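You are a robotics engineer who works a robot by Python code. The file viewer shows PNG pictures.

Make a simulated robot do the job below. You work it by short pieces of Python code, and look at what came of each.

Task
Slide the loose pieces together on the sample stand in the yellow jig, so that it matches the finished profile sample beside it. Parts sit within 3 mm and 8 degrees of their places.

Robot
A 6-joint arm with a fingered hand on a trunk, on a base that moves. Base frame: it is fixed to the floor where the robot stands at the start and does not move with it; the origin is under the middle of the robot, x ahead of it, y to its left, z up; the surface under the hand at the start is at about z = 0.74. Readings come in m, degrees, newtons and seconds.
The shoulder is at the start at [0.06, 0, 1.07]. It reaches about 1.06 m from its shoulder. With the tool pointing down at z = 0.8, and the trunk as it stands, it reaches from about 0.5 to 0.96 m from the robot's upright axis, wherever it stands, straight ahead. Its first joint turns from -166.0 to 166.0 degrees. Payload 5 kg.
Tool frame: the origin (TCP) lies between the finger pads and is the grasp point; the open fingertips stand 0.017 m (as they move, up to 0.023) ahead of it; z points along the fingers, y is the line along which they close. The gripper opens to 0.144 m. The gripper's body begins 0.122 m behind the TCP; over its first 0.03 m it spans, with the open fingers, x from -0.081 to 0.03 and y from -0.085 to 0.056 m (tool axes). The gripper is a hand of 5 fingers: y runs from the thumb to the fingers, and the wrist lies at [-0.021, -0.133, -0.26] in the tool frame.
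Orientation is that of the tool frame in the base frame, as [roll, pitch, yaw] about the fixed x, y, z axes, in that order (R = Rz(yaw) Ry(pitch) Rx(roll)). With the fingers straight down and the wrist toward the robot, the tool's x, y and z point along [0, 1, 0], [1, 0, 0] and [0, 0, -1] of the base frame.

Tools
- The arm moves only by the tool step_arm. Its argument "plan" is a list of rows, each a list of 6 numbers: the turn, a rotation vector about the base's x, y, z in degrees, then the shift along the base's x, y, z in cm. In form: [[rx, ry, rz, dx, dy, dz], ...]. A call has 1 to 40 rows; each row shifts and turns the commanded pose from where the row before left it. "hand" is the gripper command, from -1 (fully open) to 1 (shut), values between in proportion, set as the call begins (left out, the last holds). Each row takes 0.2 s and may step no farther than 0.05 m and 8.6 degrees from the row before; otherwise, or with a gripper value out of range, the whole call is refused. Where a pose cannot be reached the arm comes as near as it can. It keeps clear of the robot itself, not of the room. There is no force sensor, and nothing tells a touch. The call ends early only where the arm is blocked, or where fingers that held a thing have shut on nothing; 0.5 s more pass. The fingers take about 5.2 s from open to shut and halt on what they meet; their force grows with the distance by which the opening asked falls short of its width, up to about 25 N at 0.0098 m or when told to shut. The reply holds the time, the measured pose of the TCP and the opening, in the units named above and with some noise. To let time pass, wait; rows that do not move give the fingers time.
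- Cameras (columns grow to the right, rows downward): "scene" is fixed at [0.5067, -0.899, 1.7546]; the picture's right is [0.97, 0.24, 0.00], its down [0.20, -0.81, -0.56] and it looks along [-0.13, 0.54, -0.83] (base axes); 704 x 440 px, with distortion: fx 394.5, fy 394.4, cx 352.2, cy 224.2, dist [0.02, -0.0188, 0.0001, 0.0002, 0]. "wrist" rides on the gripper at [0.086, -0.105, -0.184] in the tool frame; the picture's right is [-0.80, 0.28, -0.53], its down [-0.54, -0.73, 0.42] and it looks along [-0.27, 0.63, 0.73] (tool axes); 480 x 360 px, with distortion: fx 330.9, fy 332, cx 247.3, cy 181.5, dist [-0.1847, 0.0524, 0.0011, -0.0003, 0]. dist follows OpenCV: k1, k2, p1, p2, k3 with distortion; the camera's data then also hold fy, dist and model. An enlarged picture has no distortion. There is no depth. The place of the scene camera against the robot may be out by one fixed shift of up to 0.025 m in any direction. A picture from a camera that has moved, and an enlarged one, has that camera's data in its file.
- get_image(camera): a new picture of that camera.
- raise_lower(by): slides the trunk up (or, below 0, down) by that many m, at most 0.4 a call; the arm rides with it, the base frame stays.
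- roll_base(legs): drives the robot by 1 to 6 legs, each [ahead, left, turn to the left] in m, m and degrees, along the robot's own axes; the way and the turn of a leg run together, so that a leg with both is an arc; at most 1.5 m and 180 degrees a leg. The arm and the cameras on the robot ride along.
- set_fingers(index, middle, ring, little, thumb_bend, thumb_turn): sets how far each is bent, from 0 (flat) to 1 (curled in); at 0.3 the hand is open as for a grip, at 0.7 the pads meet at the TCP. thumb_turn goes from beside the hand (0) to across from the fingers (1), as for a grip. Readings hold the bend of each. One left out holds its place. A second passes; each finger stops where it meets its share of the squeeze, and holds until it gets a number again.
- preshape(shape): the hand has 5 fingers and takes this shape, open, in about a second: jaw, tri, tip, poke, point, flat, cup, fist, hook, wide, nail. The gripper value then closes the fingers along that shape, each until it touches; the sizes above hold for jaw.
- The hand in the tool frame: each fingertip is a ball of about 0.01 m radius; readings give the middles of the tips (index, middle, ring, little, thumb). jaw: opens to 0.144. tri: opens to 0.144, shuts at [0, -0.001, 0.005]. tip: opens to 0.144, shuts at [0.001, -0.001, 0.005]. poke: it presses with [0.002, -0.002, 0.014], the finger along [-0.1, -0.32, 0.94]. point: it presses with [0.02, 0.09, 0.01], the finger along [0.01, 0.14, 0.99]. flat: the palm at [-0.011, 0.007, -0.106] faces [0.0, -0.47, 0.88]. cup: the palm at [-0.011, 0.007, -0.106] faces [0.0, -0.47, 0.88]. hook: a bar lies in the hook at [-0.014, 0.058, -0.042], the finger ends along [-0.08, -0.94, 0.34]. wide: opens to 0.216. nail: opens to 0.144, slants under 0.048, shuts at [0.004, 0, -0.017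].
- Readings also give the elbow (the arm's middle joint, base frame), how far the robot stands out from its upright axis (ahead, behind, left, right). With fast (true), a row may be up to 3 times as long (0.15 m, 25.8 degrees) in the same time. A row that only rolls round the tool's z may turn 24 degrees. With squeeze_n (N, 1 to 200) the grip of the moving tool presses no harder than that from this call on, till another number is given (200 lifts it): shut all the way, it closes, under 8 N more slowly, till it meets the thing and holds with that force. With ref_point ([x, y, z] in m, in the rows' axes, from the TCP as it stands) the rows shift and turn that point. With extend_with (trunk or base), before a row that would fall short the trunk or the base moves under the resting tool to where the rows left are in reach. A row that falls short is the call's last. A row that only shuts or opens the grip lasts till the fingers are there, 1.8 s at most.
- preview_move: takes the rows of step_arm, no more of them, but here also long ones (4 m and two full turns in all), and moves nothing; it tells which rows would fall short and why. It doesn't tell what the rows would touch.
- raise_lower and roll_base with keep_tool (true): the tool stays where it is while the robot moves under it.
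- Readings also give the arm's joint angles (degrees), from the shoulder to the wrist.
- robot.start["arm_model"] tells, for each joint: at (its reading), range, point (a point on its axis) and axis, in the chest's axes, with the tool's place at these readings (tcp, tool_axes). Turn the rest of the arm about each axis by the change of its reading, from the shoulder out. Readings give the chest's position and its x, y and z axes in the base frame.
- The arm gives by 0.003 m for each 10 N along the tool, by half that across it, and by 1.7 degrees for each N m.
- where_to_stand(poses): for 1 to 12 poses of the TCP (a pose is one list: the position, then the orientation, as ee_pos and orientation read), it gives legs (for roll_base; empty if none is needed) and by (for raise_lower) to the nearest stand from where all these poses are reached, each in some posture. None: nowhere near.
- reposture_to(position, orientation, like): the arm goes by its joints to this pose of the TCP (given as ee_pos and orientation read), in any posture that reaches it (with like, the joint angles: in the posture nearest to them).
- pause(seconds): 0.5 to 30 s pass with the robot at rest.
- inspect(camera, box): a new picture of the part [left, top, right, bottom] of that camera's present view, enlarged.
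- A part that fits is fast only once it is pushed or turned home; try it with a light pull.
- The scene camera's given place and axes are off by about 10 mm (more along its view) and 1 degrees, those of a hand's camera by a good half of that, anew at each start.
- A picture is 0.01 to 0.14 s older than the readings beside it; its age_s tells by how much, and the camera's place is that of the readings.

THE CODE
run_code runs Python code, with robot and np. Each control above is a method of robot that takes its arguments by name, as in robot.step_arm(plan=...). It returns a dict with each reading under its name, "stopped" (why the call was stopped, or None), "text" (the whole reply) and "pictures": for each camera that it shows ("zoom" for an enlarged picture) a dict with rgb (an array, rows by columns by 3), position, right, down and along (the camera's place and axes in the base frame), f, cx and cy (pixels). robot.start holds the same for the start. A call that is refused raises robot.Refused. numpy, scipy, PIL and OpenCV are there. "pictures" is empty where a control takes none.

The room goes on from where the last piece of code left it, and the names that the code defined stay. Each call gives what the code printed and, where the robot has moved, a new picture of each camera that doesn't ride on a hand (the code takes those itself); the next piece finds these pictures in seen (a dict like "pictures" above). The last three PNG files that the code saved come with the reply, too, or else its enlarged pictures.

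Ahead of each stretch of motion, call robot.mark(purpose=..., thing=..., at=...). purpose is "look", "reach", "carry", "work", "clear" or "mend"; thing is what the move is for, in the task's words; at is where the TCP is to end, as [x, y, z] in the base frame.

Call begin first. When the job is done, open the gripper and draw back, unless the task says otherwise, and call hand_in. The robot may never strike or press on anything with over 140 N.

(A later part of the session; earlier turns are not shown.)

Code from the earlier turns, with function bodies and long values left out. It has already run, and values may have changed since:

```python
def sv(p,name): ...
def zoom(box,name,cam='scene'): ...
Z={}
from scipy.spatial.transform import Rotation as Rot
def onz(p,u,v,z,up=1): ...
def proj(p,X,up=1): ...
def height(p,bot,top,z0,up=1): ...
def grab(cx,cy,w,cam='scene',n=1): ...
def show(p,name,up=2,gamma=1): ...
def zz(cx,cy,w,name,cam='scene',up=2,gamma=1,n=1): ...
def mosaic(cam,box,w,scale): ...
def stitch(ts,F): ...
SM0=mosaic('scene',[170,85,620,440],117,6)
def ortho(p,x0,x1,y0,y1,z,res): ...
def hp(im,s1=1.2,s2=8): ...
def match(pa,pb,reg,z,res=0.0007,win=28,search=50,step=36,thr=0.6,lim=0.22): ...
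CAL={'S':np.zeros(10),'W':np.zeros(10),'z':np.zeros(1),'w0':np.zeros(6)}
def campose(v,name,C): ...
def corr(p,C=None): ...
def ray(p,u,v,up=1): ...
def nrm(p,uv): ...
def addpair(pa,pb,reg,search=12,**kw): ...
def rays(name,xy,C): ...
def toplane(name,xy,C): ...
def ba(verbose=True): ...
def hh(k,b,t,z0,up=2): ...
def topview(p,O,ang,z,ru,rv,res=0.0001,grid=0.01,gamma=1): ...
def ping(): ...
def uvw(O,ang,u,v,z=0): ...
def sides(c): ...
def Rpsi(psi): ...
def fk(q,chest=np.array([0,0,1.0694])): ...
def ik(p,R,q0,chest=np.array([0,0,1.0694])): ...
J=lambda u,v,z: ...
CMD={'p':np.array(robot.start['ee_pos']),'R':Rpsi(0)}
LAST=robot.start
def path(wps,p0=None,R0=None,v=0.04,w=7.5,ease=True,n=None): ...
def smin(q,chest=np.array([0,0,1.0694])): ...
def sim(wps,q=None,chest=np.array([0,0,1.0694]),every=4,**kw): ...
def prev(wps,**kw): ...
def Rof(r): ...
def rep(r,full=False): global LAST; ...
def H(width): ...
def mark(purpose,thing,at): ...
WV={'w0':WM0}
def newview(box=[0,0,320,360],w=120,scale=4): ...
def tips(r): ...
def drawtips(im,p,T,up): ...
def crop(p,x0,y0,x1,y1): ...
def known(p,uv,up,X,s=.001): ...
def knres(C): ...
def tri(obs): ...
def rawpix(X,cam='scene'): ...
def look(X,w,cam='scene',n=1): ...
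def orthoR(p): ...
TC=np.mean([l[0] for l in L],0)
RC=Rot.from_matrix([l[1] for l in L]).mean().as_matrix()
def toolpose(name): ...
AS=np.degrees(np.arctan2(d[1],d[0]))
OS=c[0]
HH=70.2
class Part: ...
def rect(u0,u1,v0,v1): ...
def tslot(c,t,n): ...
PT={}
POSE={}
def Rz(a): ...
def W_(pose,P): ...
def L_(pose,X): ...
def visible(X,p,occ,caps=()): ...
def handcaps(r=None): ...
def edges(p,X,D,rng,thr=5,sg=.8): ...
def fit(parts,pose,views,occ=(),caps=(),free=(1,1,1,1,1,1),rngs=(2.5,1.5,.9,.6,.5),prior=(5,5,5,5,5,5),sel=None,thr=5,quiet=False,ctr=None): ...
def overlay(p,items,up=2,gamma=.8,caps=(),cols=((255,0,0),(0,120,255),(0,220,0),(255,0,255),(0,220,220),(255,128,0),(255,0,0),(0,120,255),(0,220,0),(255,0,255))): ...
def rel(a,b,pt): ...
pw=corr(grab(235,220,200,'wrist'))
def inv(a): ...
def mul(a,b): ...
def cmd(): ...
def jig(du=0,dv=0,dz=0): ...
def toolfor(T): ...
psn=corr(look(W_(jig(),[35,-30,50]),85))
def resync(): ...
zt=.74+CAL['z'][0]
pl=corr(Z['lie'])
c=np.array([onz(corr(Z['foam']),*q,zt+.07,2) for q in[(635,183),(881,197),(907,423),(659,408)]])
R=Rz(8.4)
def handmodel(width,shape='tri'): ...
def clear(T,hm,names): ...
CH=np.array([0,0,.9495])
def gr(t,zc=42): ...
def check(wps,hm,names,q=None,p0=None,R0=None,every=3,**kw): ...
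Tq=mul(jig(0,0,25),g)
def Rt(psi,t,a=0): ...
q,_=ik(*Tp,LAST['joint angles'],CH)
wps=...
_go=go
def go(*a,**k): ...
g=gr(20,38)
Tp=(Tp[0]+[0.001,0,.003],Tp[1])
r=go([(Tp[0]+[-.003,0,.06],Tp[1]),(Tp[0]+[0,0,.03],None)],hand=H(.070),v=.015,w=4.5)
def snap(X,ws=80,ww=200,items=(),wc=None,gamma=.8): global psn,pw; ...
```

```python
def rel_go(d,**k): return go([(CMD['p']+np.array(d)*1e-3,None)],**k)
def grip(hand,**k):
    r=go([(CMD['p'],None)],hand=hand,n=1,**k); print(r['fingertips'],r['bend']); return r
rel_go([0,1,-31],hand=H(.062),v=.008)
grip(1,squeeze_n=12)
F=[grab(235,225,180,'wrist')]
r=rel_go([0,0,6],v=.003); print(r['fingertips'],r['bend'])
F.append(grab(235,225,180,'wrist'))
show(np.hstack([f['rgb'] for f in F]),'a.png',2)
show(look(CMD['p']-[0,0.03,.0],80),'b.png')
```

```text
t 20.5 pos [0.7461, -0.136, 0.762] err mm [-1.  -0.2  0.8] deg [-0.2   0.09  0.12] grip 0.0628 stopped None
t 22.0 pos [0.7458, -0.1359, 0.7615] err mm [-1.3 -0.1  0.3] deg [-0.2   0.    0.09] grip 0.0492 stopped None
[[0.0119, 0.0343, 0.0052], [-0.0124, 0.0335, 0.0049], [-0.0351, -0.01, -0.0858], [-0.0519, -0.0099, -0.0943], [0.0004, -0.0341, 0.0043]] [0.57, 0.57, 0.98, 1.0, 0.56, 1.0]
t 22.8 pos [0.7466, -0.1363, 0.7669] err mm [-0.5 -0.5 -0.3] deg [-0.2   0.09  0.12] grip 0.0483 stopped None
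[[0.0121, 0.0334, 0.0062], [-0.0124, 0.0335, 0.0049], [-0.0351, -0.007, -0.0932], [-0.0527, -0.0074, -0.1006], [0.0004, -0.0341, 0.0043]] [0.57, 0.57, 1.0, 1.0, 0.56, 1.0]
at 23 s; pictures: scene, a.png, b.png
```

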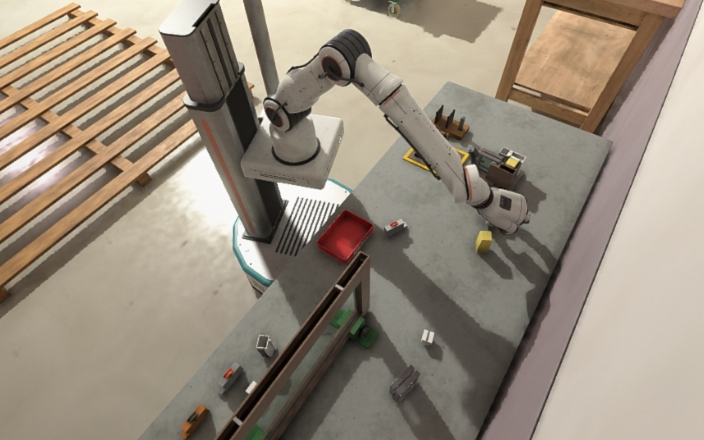

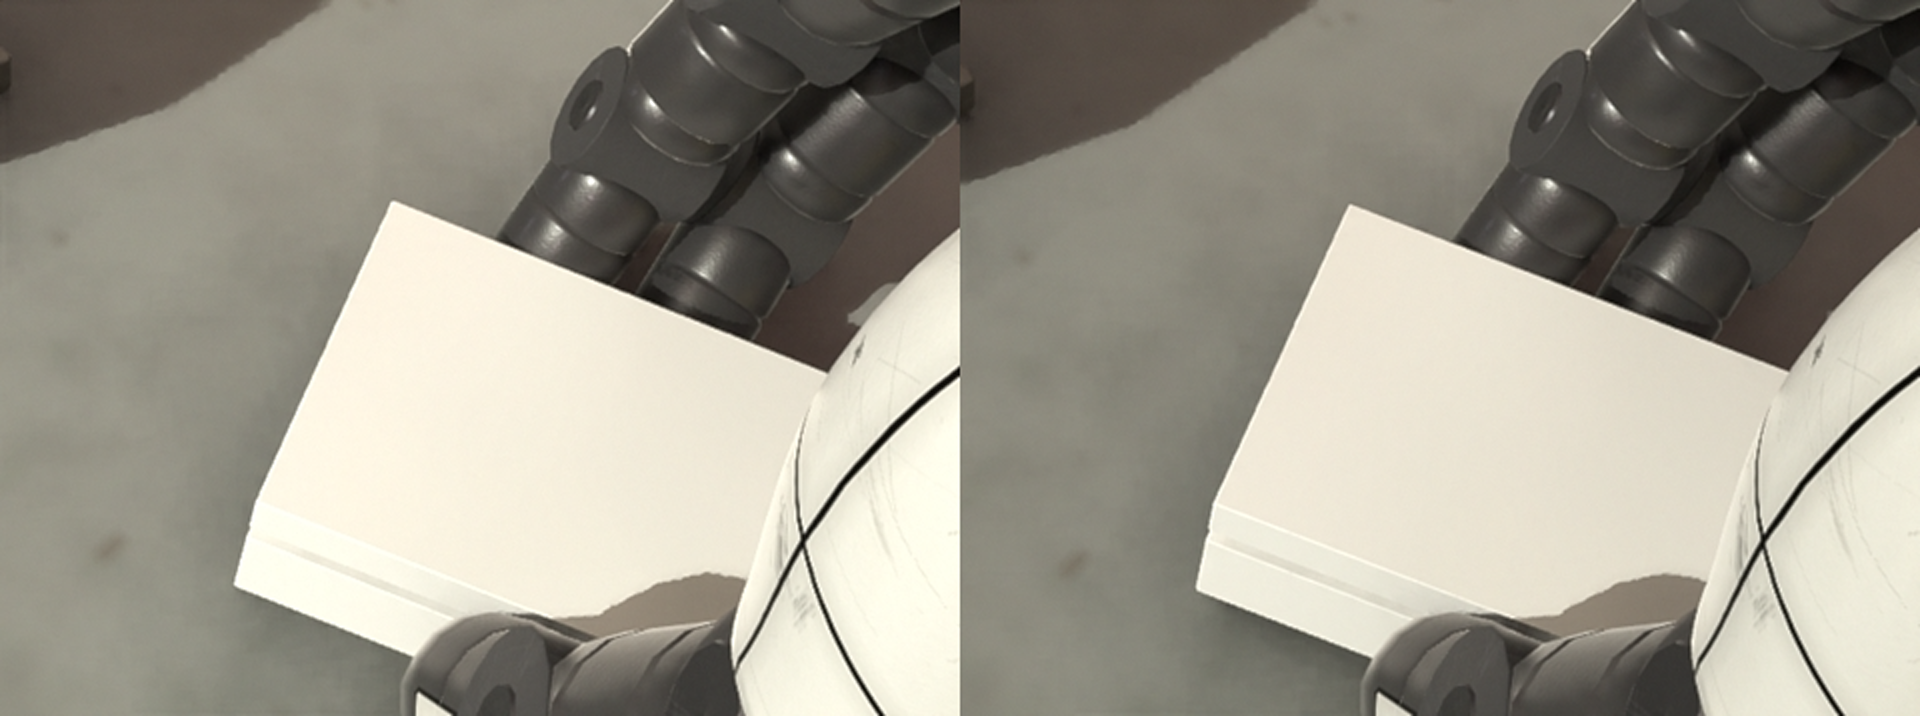

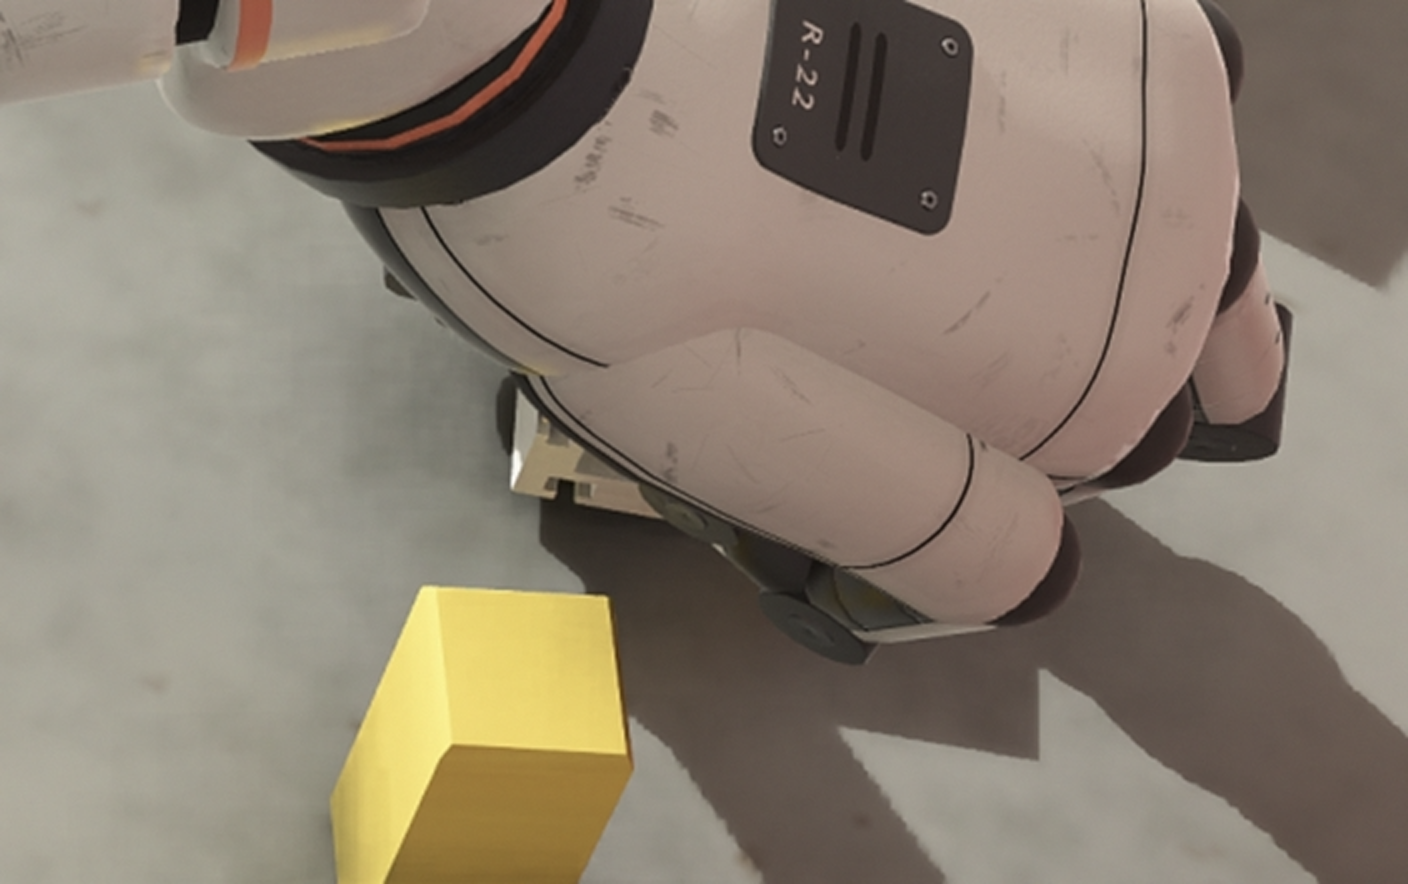

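```python
r=rep(robot.pause(seconds=1.5)); print(r['fingertips'],r['bend'])
F.append(grab(235,225,180,'wrist'))
show(np.hstack([f['rgb'] for f in F[1:]]),'a.png',2)
show(np.dstack([F[1]['rgb'][...,1],F[2]['rgb'][...,1],F[2]['rgb'][...,1]]),'b.png',3,.7)
```

```text
t 24.3 pos [0.7466, -0.1363, 0.7667] err mm [-0.5 -0.5 -0.5] deg [-0.2   0.09  0.12] grip 0.0483 stopped None
[[0.0121, 0.0334, 0.0062], [-0.0124, 0.0335, 0.0049], [-0.0351, -0.007, -0.0932], [-0.053, -0.0065, -0.0997], [0.0004, -0.0341, 0.0043]] [0.57, 0.57, 1.0, 1.0, 0.56, 1.0]
at 24 s; pictures: scene, a.png, b.png
```

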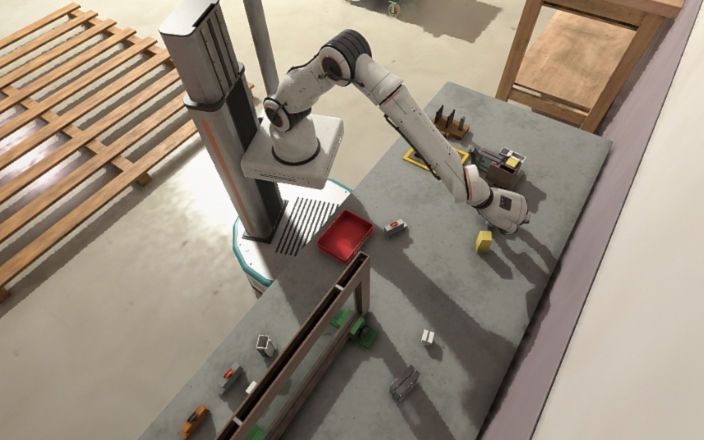

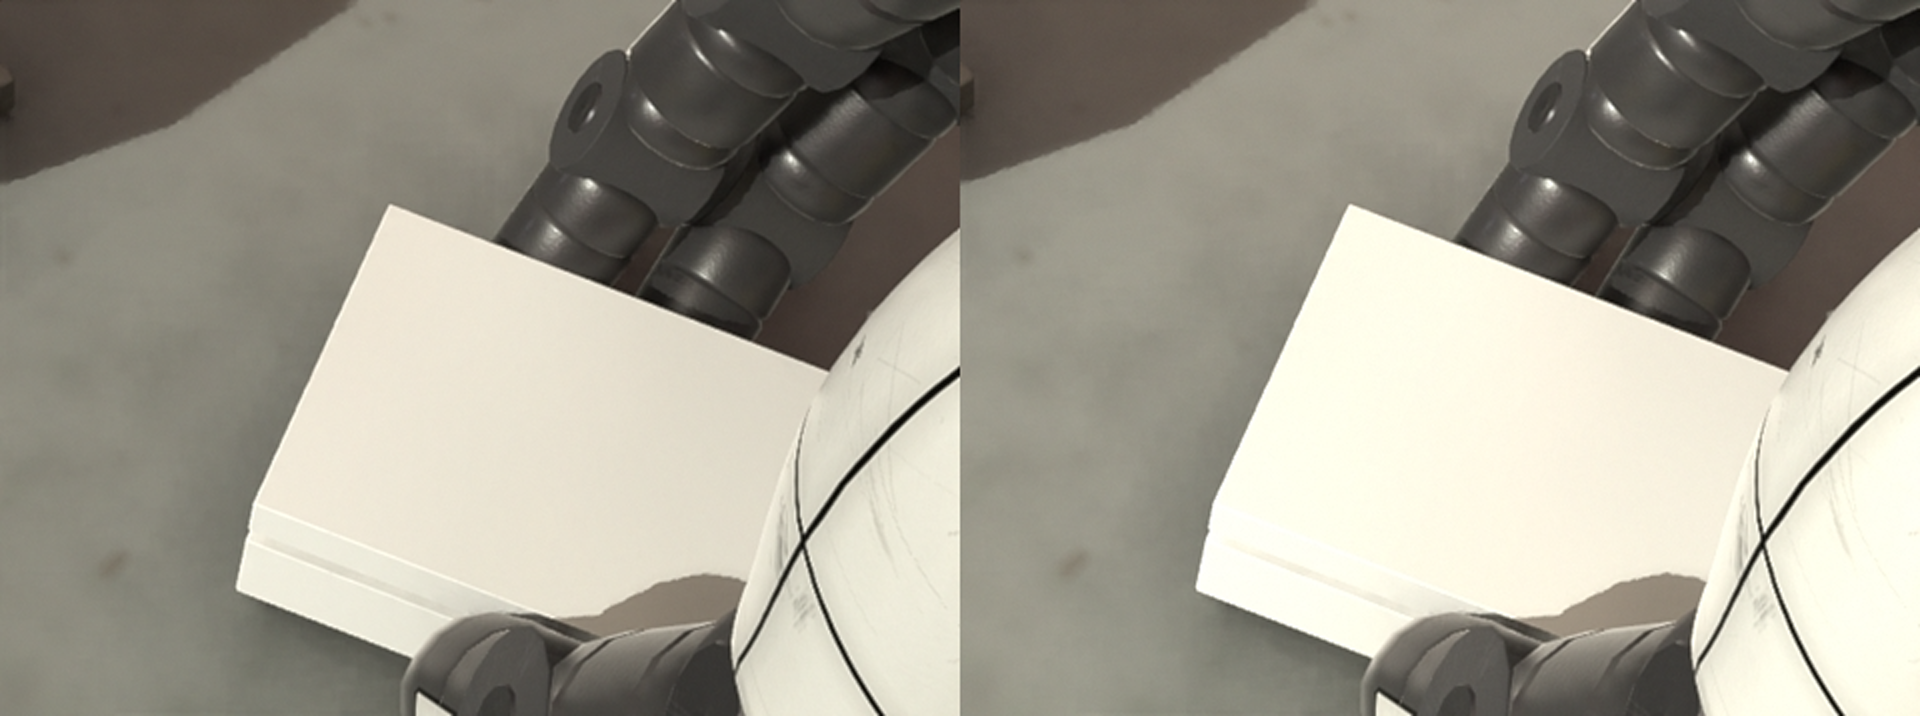

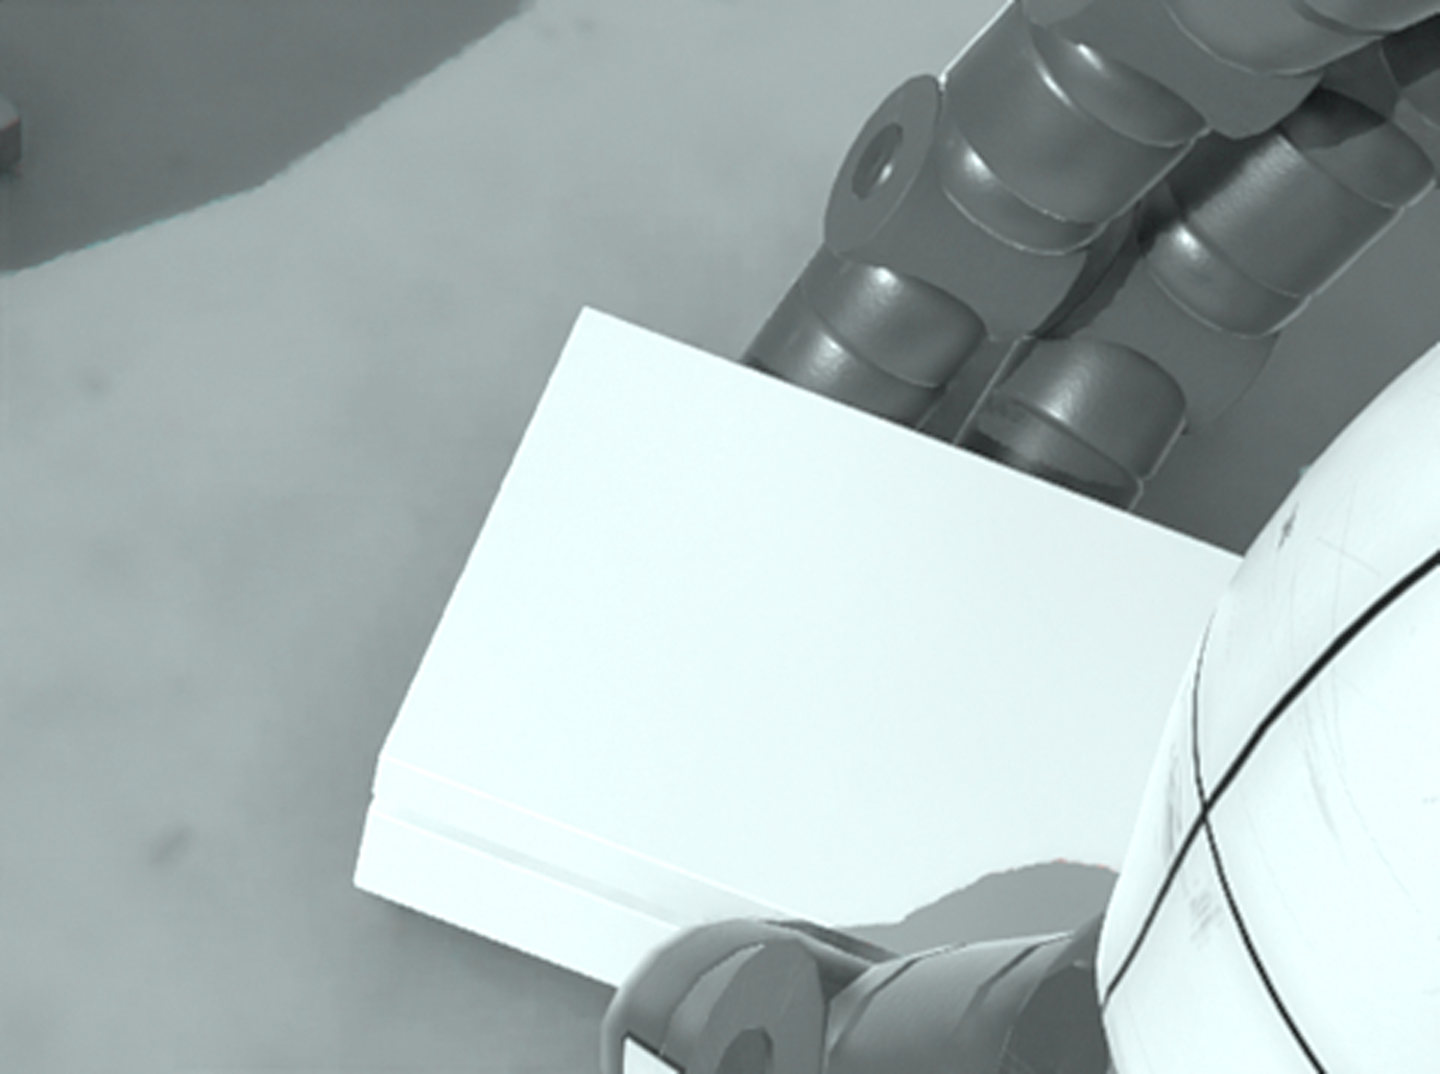

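```python
def camtool(p):
    """tool pose belonging to an uncorrected wrist picture"""
    R=orthoR(p)@RC.T; return (p['position']-R@TC,R)
def intool(p,uv,up,x):
    T=camtool(p); o,d=ray(corr(p),*uv,up); o=T[1].T@(o-T[0]); d=T[1].T@d; return (o+d*(x-o[0])/d[0])*1e3
print('index dip/pip @52',intool(WV['w3'],(1183,408),1,.0225),intool(WV['w3'],(1297,281),1,.024),intool(WV['w3'],(1161,521),1,.012))
print('index @5',intool(WV['w4'],(1137,535),1,.0235),intool(WV['w4'],(1261,378),1,.025),intool(WV['w4'],(1113,641),1,.013))
print('thumb ip @52',intool(WV['w3'],(1102,915),1,.0125),intool(WV['w3'],(1094,890),1,0))
pw=corr(F[2]); P=fit('white',(POSE['white'][0]+[0,0,.0055],POSE['white'][1]),[pw],caps=handcaps(),prior=(1,1,1,3,3,3))
G=mul(inv(camtool(F[2])),P); print(np.degrees(Rot.from_matrix(G[1]@g[1]).as_rotvec()),(inv(G)[0]-g[0])*1e3)
COR=np.array([(u,v,z) for u in(0,51.7) for v in(-34.1,-62.9) for z in(0,HH)])
def low(xy,R,h):
    T=mul((np.array([*xy,0.]),R),G); return (np.array([*xy,zt+h-W_(T,COR)[:,2].min()]),R)
wps=[low([.746,-.134],Rt(3,-5),.012),low([.75,-.132],Rt(12,15),.018),low([.75,-.13],Rt(24,38),.018),low([.745,-.13],Rt(36,58),.012)]
q=check(wps,handmodel(.05),['foam','sample','brown','roller'],every=1,w=4)
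print(clear(low([.745,-.13],Rt(36,60),0),handmodel(.05),['stand']),mul(wps[-1],(np.array([.096,-.112,-.196]),np.eye(3)))[0])
show(crop(SM0,850,300,1100,600),'a.png',3); ping()
```

```text
index dip/pip @52 [ 22.5     49.7643 -11.5   ] [ 24.      59.9233 -45.422 ] [12.     36.2221  4.5976]
index @5 [ 23.5     16.9969 -13.8569] [ 25.      35.2669 -45.2872] [13.      7.6826  5.0697]
thumb ip @52 [ 12.5    -50.991  -25.1112] [  0.     -35.6278   6.0816]
fit [ 0.16  1.58  0.25  1.41  0.01 -1.47] sd [0.21 0.36 0.08 0.28 0.16 0.49] n [144] med 0.008
[ 1.2095 -1.2507  0.4564] [ 0.2619 -2.327  -0.7579]
0 [ 0.747 -0.136  0.767] [ 24.  38.   0.  87.  42.  44. -67.] dq 1 0.0 0.26 {'table': 6.5, 'foam': 12.4, 'sample': 96.7, 'brown': 252.2, 'roller': 181.2}
1 [ 0.747 -0.136  0.769] [ 23.  37.   0.  88.  41.  43. -66.] dq 1 0.0 0.26 {'table': 8.7, 'foam': 14.8, 'sample': 96.3, 'brown': 248.9, 'roller': 183.8}
2 [ 0.746 -0.135  0.773] [ 22.  36.   0.  88.  39.  40. -65.] dq 2 0.0 0.25 {'table': 13.2, 'foam': 19.7, 'sample': 95.6, 'brown': 241.8, 'roller': 189.1}
3 [ 0.746 -0.135  0.778] [ 21.  34.   0.  89.  35.  37. -62.] dq 4 0.0 0.24 {'table': 18.9, 'foam': 27.2, 'sample': 94.8, 'brown': 232.1, 'roller': 190.7}
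4 [ 0.746 -0.134  0.782] [ 19.  32.   0.  90.  31.  34. -58.] dq 4 0.0 0.23 {'table': 24.0, 'foam': 35.7, 'sample': 94.0, 'brown': 222.0, 'roller': 191.9}
5 [ 0.746 -0.134  0.786] [ 18.  31.   0.  91.  27.  32. -56.] dq 4 0.0 0.21 {'table': 28.6, 'foam': 44.3, 'sample': 93.1, 'brown': 211.9, 'roller': 192.7}
6 [ 0.747 -0.133  0.79 ] [ 17.  30.   0.  92.  23.  29. -54.] dq 4 0.0 0.2 {'table': 32.7, 'foam': 53.0, 'sample': 91.8, 'brown': 202.2, 'roller': 193.9}
7 [ 0.748 -0.133  0.793] [ 15.  29.   0.  93.  19.  27. -52.] dq 4 0.0 0.19 {'table': 35.3, 'foam': 61.7, 'sample': 90.1, 'brown': 192.4, 'roller': 195.5}
8 [ 0.749 -0.133  0.796] [ 14.  28.   0.  94.  14.  25. -49.] dq 5 0.0 0.18 {'table': 37.4, 'foam': 70.0, 'sample': 87.4, 'brown': 182.2, 'roller': 197.1}
9 [ 0.75  -0.132  0.798] [ 13.  28.   0.  95.   9.  22. -45.] dq 5 0.0 0.16 {'table': 38.7, 'foam': 76.8, 'sample': 83.4, 'brown': 171.4, 'roller': 198.2}
10 [ 0.75  -0.132  0.799] [ 11.  27.   0.  97.   3.  19. -42.] dq 5 0.0 0.14 {'table': 39.2, 'foam': 75.8, 'sample': 78.7, 'brown': 159.5, 'roller': 198.4}
11 [ 0.75  -0.131  0.8  ] [ 10.  26.   0.  98.  -2.  16. -37.] dq 6 0.0 0.12 {'table': 39.7, 'foam': 74.7, 'sample': 72.3, 'brown': 147.1, 'roller': 198.1}
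12 [ 0.75  -0.131  0.801] [  9.  25.   0. 100. -11.  12. -30.] dq 8 0.0 0.09 {'table': 40.1, 'foam': 73.7, 'sample': 65.8, 'brown': 135.0, 'roller': 197.9}
13 [ 0.75  -0.131  0.802] [  8.  25.   0. 102. -25.   9. -18.] dq 14 0.0 0.07 {'table': 40.2, 'foam': 72.7, 'sample': 59.3, 'brown': 123.4, 'roller': 197.5}
14 [ 0.75  -0.13   0.802] [  7.  24.   0. 104. -49.   7.   5.] dq 25 0.0 0.05 {'table': 40.2, 'foam': 71.6, 'sample': 52.7, 'brown': 112.5, 'roller': 197.2}
15 [ 0.75  -0.13   0.803] [  7.  24.   0. 106. -83.   7.  35.] dq 34 0.0 0.04 {'table': 39.9, 'foam': 70.5, 'sample': 46.1, 'brown': 102.7, 'roller': 196.7}
16 [ 0.75  -0.13   0.803] [   6.   23.    0.  108. -114.    9.   62.] dq 31 0.0 0.05 {'table': 39.4, 'foam': 69.2, 'sample': 39.7, 'brown': 94.3, 'roller': 196.0}
17 [ 0.75  -0.13   0.802] [   6.   23.    0.  110. -138.   12.   81.] dq 24 0.0 0.08 {'table': 38.7, 'foam': 67.8, 'sample': 33.2, 'brown': 88.0, 'roller': 191.5}
18 [ 0.749 -0.13   0.801] [   5.   23.    0.  113. -152.   17.   89.] dq 14 0.0 0.11 {'table': 37.2, 'foam': 66.5, 'sample': 26.8, 'brown': 84.5, 'roller': 180.6}
19 [ 0.748 -0.13   0.799] [   5.   23.    0.  115. -161.   22.   93.] dq 9 0.0 0.14 {'table': 35.2, 'foam': 65.2, 'sample': 20.6, 'brown': 84.2, 'roller': 169.6}
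20 [ 0.746 -0.13   0.797] [   4.   24.    0.  117. -164.   27.   90.] dq 5 0.019 0.17 {'table': 32.8, 'foam': 64.0, 'sample': 15.8, 'brown': 87.6, 'roller': 158.7}
21 [ 0.745 -0.13   0.795] [   4.   24.    0.  117. -164.   30.   87.] dq 4 0.043 0.19 {'table': 30.7, 'foam': 63.2, 'sample': 13.8, 'brown': 92.3, 'roller': 150.8}
22 [ 0.745 -0.13   0.794] [   3.   24.    0.  118. -164.   32.   85.] dq 2 0.055 0.2 {'table': 29.7, 'foam': 62.8, 'sample': 13.5, 'brown': 95.1, 'roller': 147.2}
{'table': 17.1, 'stand': 42.2} [ 0.5268 -0.0202  0.8165]
at 24 s; pictures: a.png
```

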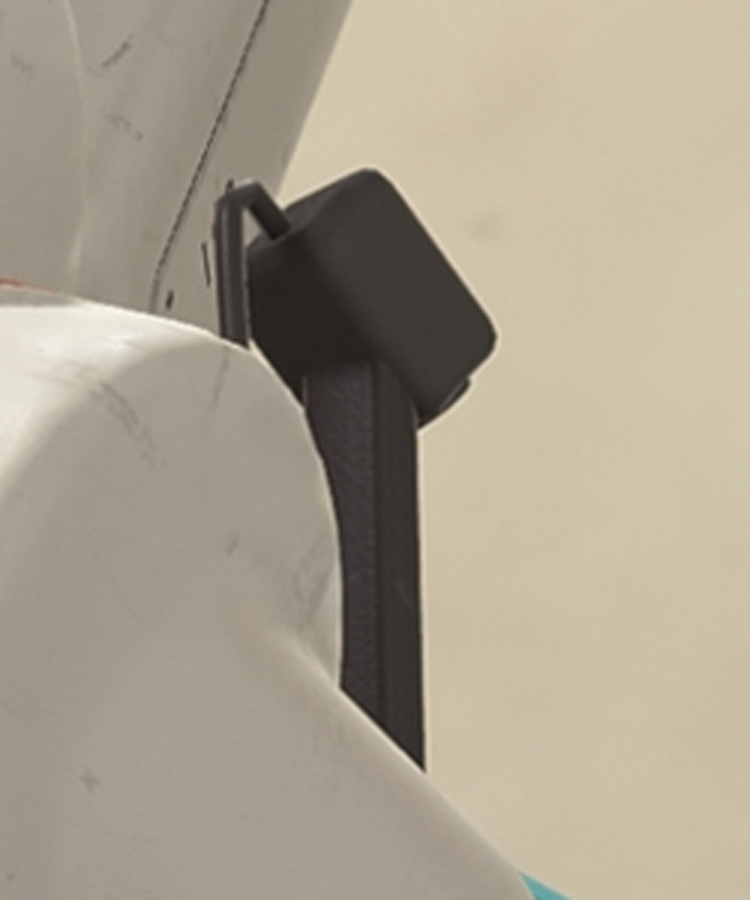

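```python
hm=handmodel(.055)
def trypath(wps,q=None,p0=None,R0=None,ch=CH,names=('foam','sample','brown','roller','stand','sash'),hm=hm):
    rows,p,r=path(wps,p0,R0,ease=False); q=LAST['joint angles'] if q is None else q; sm=1; dq=0; cl={}
    for i in range(len(p)):
        q1,e=ik(p[i],r[i].as_matrix(),q,ch)
        if e>1e-3: return None
        if i: dq=max(dq,np.abs(q1-q).max())
        q=q1; sm=min(sm,smin(q))
        if i>2:
            for k,v in clear((p[i],r[i].as_matrix()),hm,names).items(): cl[k]=min(cl.get(k,999),v)
    return q.round(0),round(sm,2),round(dq),{k:v for k,v in cl.items() if v<35}
for dz in(0,-.1):
  for xy,psis in(([.75,-.15],(20,30,45)),([.68,-.14],(30,45)),([.60,-.31],(-5,5)),([.62,-.37],(-10,5,20,30))):
    for psi in psis:
        mid=[.68,-.15] if xy[1]<-.2 else [(.746+xy[0])/2,(-.135+xy[1])/2]
        for f in(0,1):
            wps=[low([.745,-.134],Rt(0,-10),.012),low(mid,Rt(f*psi*.7,5),.015)]+([low([.61,-.24],Rt(f*psi*.9,20),.015)] if xy[1]<-.2 else [])+[low(xy,Rt(psi*(.3+.7*f),40),.015),low(xy,Rt(psi,60),0)]
            print(dz,xy,psi,f,trypath(wps,ch=CH+[0,0,dz]))
```

```text
0 [0.75, -0.15] 20 0 (array([  -1.,   31.,    0.,  112., -142.,   43.,   69.]), np.float64(0.13), 23, {'table': 17.1, 'sample': 16.1, 'stand': 7.6})
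0 [0.75, -0.15] 20 1 (array([  -1.,   31.,    0.,  112., -142.,   43.,   69.]), np.float64(0.05), 51, {'table': 17.1, 'sample': 16.1, 'stand': 7.6})
0 [0.75, -0.15] 30 0 None
0 [0.75, -0.15] 30 1 (array([  4.,  28.,   0., 117.,  36., -39., -77.]), np.float64(0.03), 47, {'table': 17.1, 'sample': 24.0})
0 [0.75, -0.15] 45 0 None
0 [0.75, -0.15] 45 1 None
0 [0.68, -0.14] 30 0 None
0 [0.68, -0.14] 30 1 None
0 [0.68, -0.14] 45 0 None
0 [0.68, -0.14] 45 1 None
0 [0.6, -0.31] -5 0 (array([  11.,   25.,    0.,  123., -134.,   53.,   65.]), np.float64(0.05), 49, {'table': 17.1, 'foam': 2.4})
0 [0.6, -0.31] -5 1 (array([  11.,   25.,    0.,  123., -134.,   53.,   65.]), np.float64(0.07), 31, {'table': 17.1, 'foam': 2.4})
0 [0.6, -0.31] 5 0 (array([  16.,   21.,    0.,  129., -151.,   48.,   76.]), np.float64(0.05), 55, {'table': 17.1, 'foam': 4.3})
0 [0.6, -0.31] 5 1 (array([  16.,   21.,    0.,  129., -151.,   48.,   76.]), np.float64(0.02), 96, {'table': 17.1, 'foam': 4.6})
0 [0.62, -0.37] -10 0 (array([  16.,   30.,    0.,  114., -130.,   51.,   60.]), np.float64(0.05), 32, {'table': 17.1, 'foam': 5.2})
0 [0.62, -0.37] -10 1 (array([  16.,   30.,    0.,  114., -130.,   51.,   60.]), np.float64(0.1), 22, {'table': 17.1, 'foam': 3.0})
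0 [0.62, -0.37] 5 0 (array([  22.,   25.,    0.,  122., -157.,   43.,   79.]), np.float64(0.04), 45, {'table': 17.1, 'foam': 4.1, 'roller': -1.3})
0 [0.62, -0.37] 5 1 (array([ 22.,  25.,   0., 122.,  45., -43., -79.]), np.float64(0.01), 78, {'table': 17.1, 'foam': 7.1, 'roller': -1.3})
0 [0.62, -0.37] 20 0 None
0 [0.62, -0.37] 20 1 None
0 [0.62, -0.37] 30 0 (array([ 37.,  23.,   0., 126., -16., -43., -44.]), np.float64(0.01), 29, {'table': 17.1, 'foam': 6.4, 'roller': -13.7})
0 [0.62, -0.37] 30 1 None
-0.1 [0.75, -0.15] 20 0 (array([  -1.,   20.,    0.,  111., -125.,   35.,   53.]), np.float64(0.18), 17, {'table': 17.1, 'sample': 16.1, 'stand': 7.6})
-0.1 [0.75, -0.15] 20 1 (array([  -1.,   20.,    0.,  111., -125.,   35.,   53.]), np.float64(0.11), 34, {'table': 17.1, 'sample': 16.1, 'stand': 7.6})
-0.1 [0.75, -0.15] 30 0 (array([   4.,   17.,    0.,  116., -148.,   26.,   73.]), np.float64(0.13), 23, {'table': 17.1, 'sample': 24.0})
-0.1 [0.75, -0.15] 30 1 (array([   4.,   17.,    0.,  116., -148.,   26.,   73.]), np.float64(0.03), 74, {'table': 17.1, 'sample': 24.0})
-0.1 [0.75, -0.15] 45 0 None
-0.1 [0.75, -0.15] 45 1 None
-0.1 [0.68, -0.14] 30 0 (array([   3.,    7.,    0.,  128., -152.,   30.,   75.]), np.float64(0.14), 21, {'table': 17.1})
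-0.1 [0.68, -0.14] 30 1 (array([  3.,   7.,   0., 128.,  43., -30., -90.]), np.float64(0.03), 72, {'table': 17.1})
-0.1 [0.68, -0.14] 45 0 None
-0.1 [0.68, -0.14] 45 1 None
-0.1 [0.6, -0.31] -5 0 (array([  11.,   12.,    0.,  122., -119.,   47.,   48.]), np.float64(0.12), 28, {'table': 17.1, 'foam': 2.4})
-0.1 [0.6, -0.31] -5 1 (array([  11.,   12.,    0.,  122., -119.,   47.,   48.]), np.float64(0.15), 22, {'table': 17.1, 'foam': 2.4})
-0.1 [0.6, -0.31] 5 0 (array([  16.,    8.,    0.,  127., -133.,   37.,   60.]), np.float64(0.1), 32, {'table': 17.1, 'foam': 4.3})
-0.1 [0.6, -0.31] 5 1 (array([  16.,    8.,    0.,  127., -133.,   37.,   60.]), np.float64(0.08), 44, {'table': 17.1, 'foam': 4.6})
-0.1 [0.62, -0.37] -10 0 (array([  16.,   19.,    0.,  112., -115.,   46.,   44.]), np.float64(0.12), 25, {'table': 17.1, 'foam': 5.2})
-0.1 [0.62, -0.37] -10 1 (array([  16.,   19.,    0.,  112., -115.,   46.,   44.]), np.float64(0.16), 19, {'table': 17.1, 'foam': 3.0})
-0.1 [0.62, -0.37] 5 0 (array([  22.,   13.,    0.,  121., -140.,   31.,   65.]), np.float64(0.08), 42, {'table': 17.1, 'foam': 4.1, 'roller': -1.3})
-0.1 [0.62, -0.37] 5 1 (array([  22.,   13.,    0.,  121., -140.,   31.,   65.]), np.float64(0.07), 60, {'table': 17.1, 'foam': 7.1, 'roller': -1.3})
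-0.1 [0.62, -0.37] 20 0 (array([ 31.,  10.,   0., 124.,   2., -25., -61.]), np.float64(0.03), 82, {'table': 17.1, 'foam': 6.2, 'roller': -7.6})
-0.1 [0.62, -0.37] 20 1 None
-0.1 [0.62, -0.37] 30 0 (array([ 37.,  10.,   0., 124., -33., -30., -33.]), np.float64(0.03), 68, {'table': 17.1, 'foam': 6.4, 'roller': -13.7})
-0.1 [0.62, -0.37] 30 1 None
at 24 s; pictures: none, as the robot has not moved
```

```python
xy=[.762,-.165]
wps=[low([.747,-.136],Rt(-1,-10),.012),low([.753,-.145],Rt(-2,5),.014),low([.761,-.162],Rt(4,40),.012),low(xy,Rt(16,63),.005)]
print(trypath(wps+[low(xy,Rt(16,63),0)]))
T=low(xy,Rt(16,63),0); print('camera',mul(T,(np.array([.099,-.126,-.203]),np.eye(3)))[0]-[0,0,zt])
mark('mend','white inner shell (stand it up again)',T[0])
r=go(wps,v=.01,w=4); print(r['joint angles'])
F.append(grab(235,225,180,'wrist'))
show(np.hstack([f['rgb'] for f in F[2:]]),'a.png',2)
POSE['white']=mul(camtool(F[-1]),G)
psn=corr(look(CMD['p'],70)); POSE['white']=fit('white',POSE['white'],[psn,corr(F[-1])],caps=handcaps()); print((W_(POSE['white'],COR)[:,2]-zt)*1e3)
show(overlay(psn,['white'],caps=handcaps()),'b.png',1); zz(470,190,200,'c.png')
```

```text
(array([  -1.,   34.,    0.,  108., -138.,   48.,   63.]), np.float64(0.14), 22, {'table': 16.2, 'sample': 16.3, 'stand': -3.9})
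camera [0.5786 0.0173 0.045 ]
t 29.0 pos [0.763, -0.1656, 0.786] err mm [ 1.  -0.6  0.4] deg [-0.19 -0.06  0.1 ] grip 0.0469 stopped None
[-1.3, 33.6, 0.0, 108.6, -138.3, 47.9, 62.2]
fit [ 0.23 -0.46 -0.55 -2.01  0.02  1.28] sd [0.03 0.04 0.07 0.07 0.06 0.07] n [897, 169] med 0.084
[ 4.322  73.9257  8.0678 77.6715  4.3391 73.9428  8.0849 77.6886]
at 29 s; pictures: scene, a.png, b.png, c.png
```

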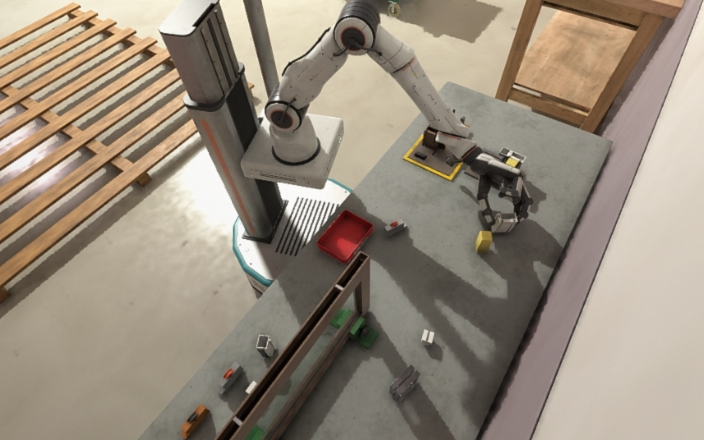

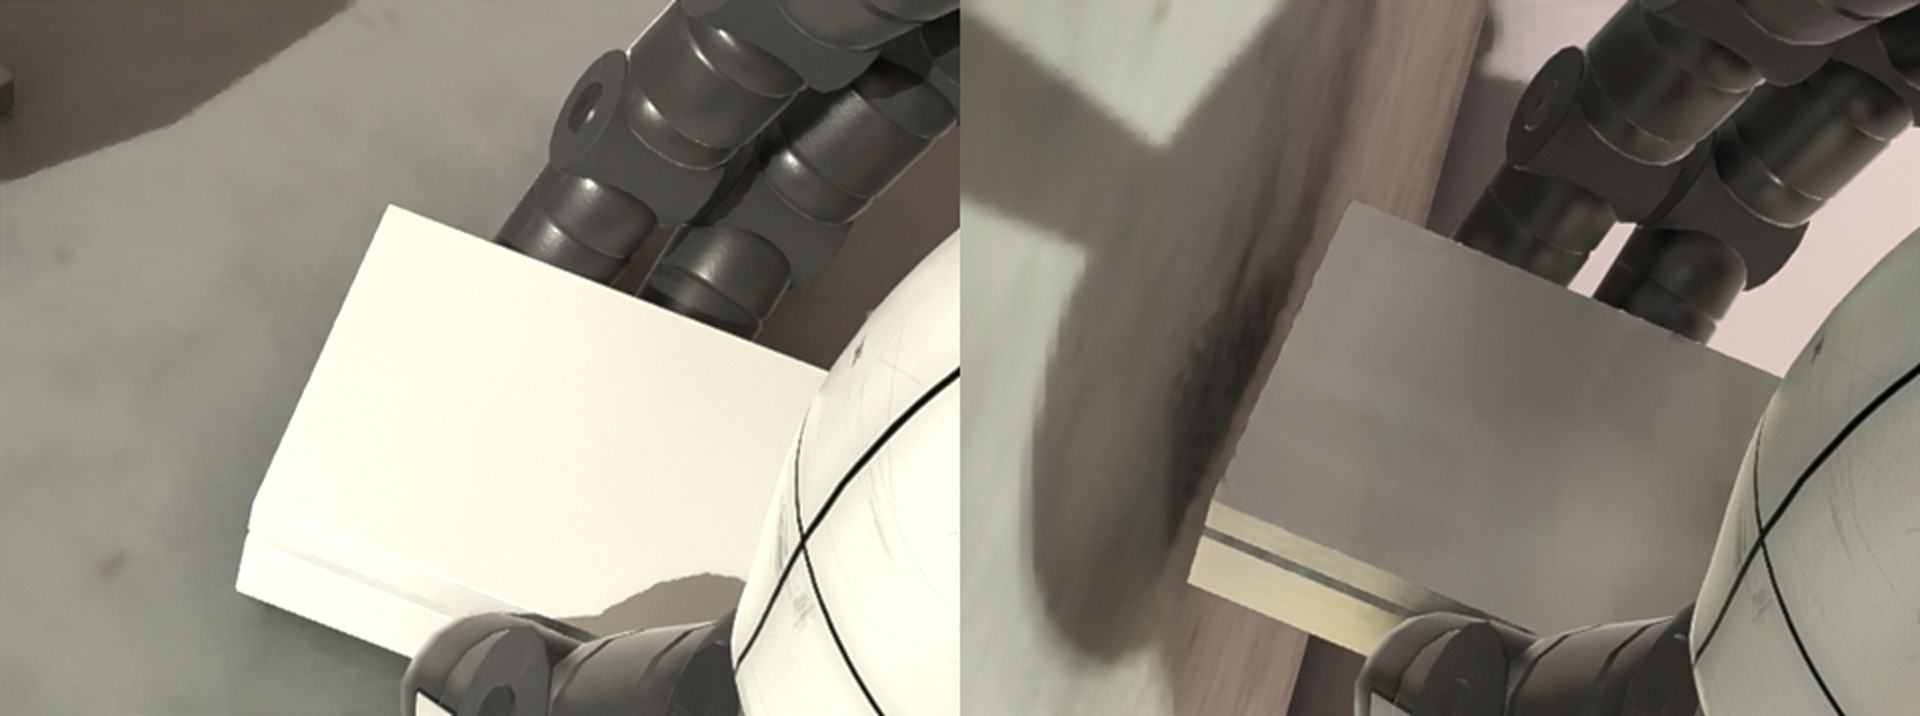

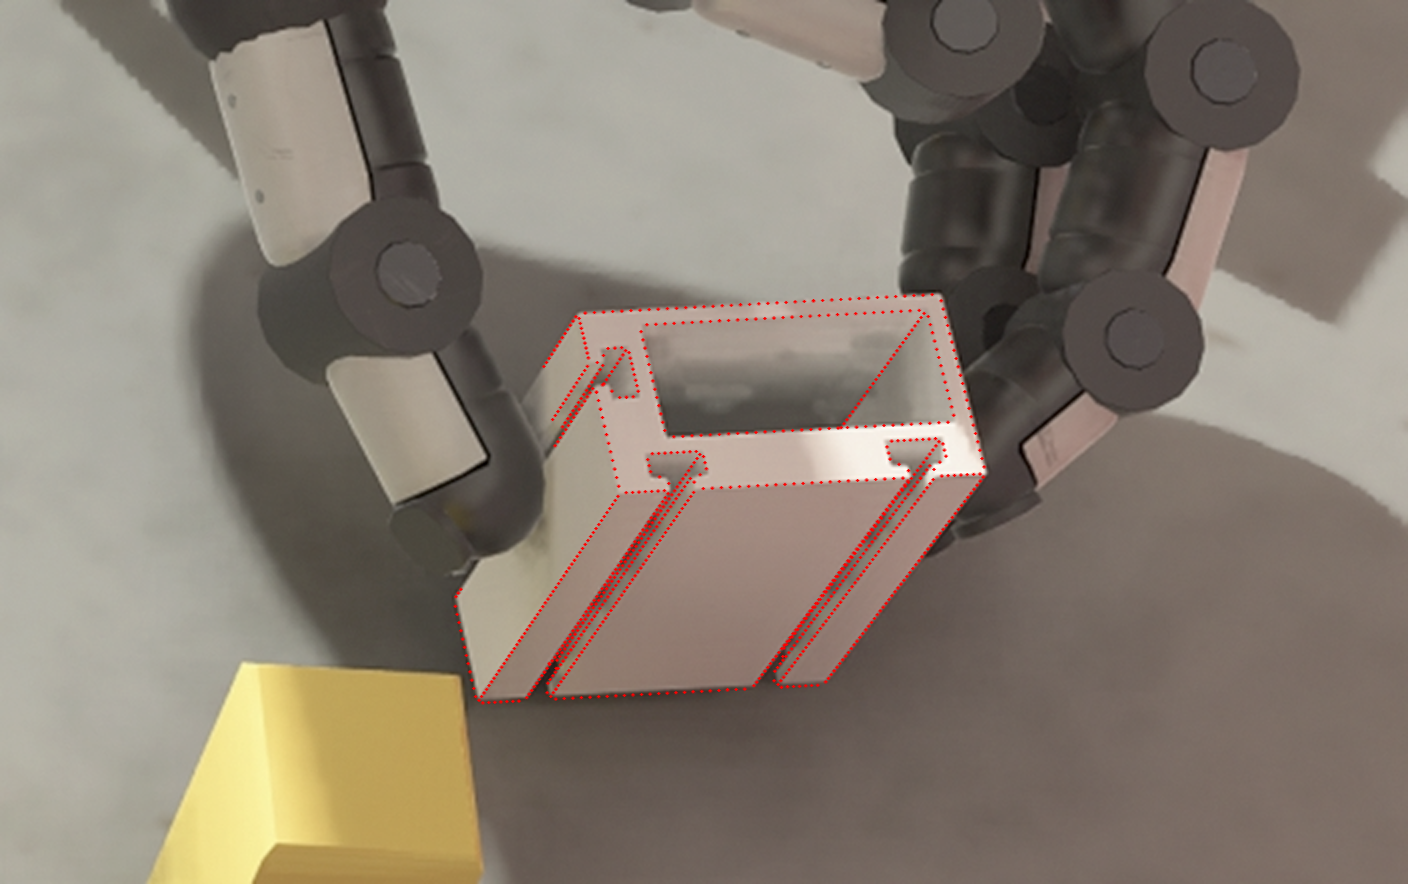

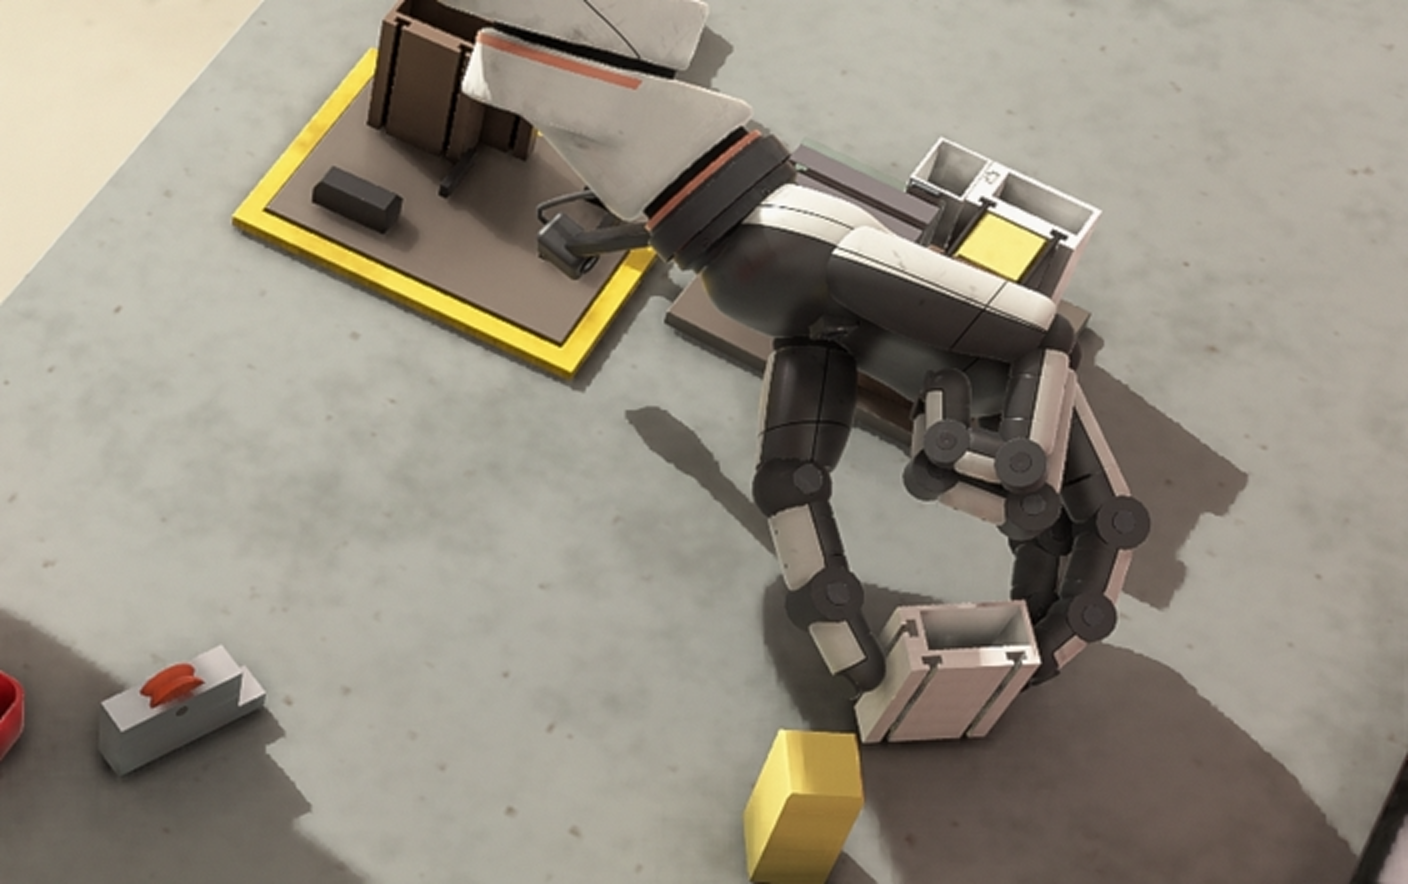

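```python
go([(CMD['p']+[0,0,-.005],Rt(16,64.5))],v=.002)
grip(H(.068))
psn=corr(look(CMD['p'],70))
c=W_(POSE['white'],[25.85,-34.1,0]); R=Rz(196); c[2]=zt
POSE['white']=fit('white',(c-R@np.array([25.85,-34.1,0])*1e-3,R),[psn],caps=handcaps(),free=(1,1,0,0,0,1),rngs=(4,2.5,1.5,.9,.5))
show(overlay(psn,['white'],caps=handcaps()),'b.png',1)
```

```text
t 29.9 pos [0.7612, -0.1649, 0.7811] err mm [-0.8  0.1  0.5] deg [-0.24  0.11  0.04] grip 0.0469 stopped None
t 31.6 pos [0.7611, -0.1649, 0.7806] err mm [-0.9  0.1 -0. ] deg [-0.28  0.23 -0.03] grip 0.0678 stopped None
[[0.012, 0.0435, 0.0056], [-0.0119, 0.0432, 0.0054], [-0.0363, -0.0091, -0.0802], [-0.0518, -0.0113, -0.0888], [-0.0002, -0.0459, 0.0041]] [0.51, 0.51, 0.96, 0.97, 0.51, 1.0]
fit [0.21 2.44 0.26] sd [0.03 0.03 0.08] n [989] med 0.094
at 32 s; pictures: scene, b.png
```

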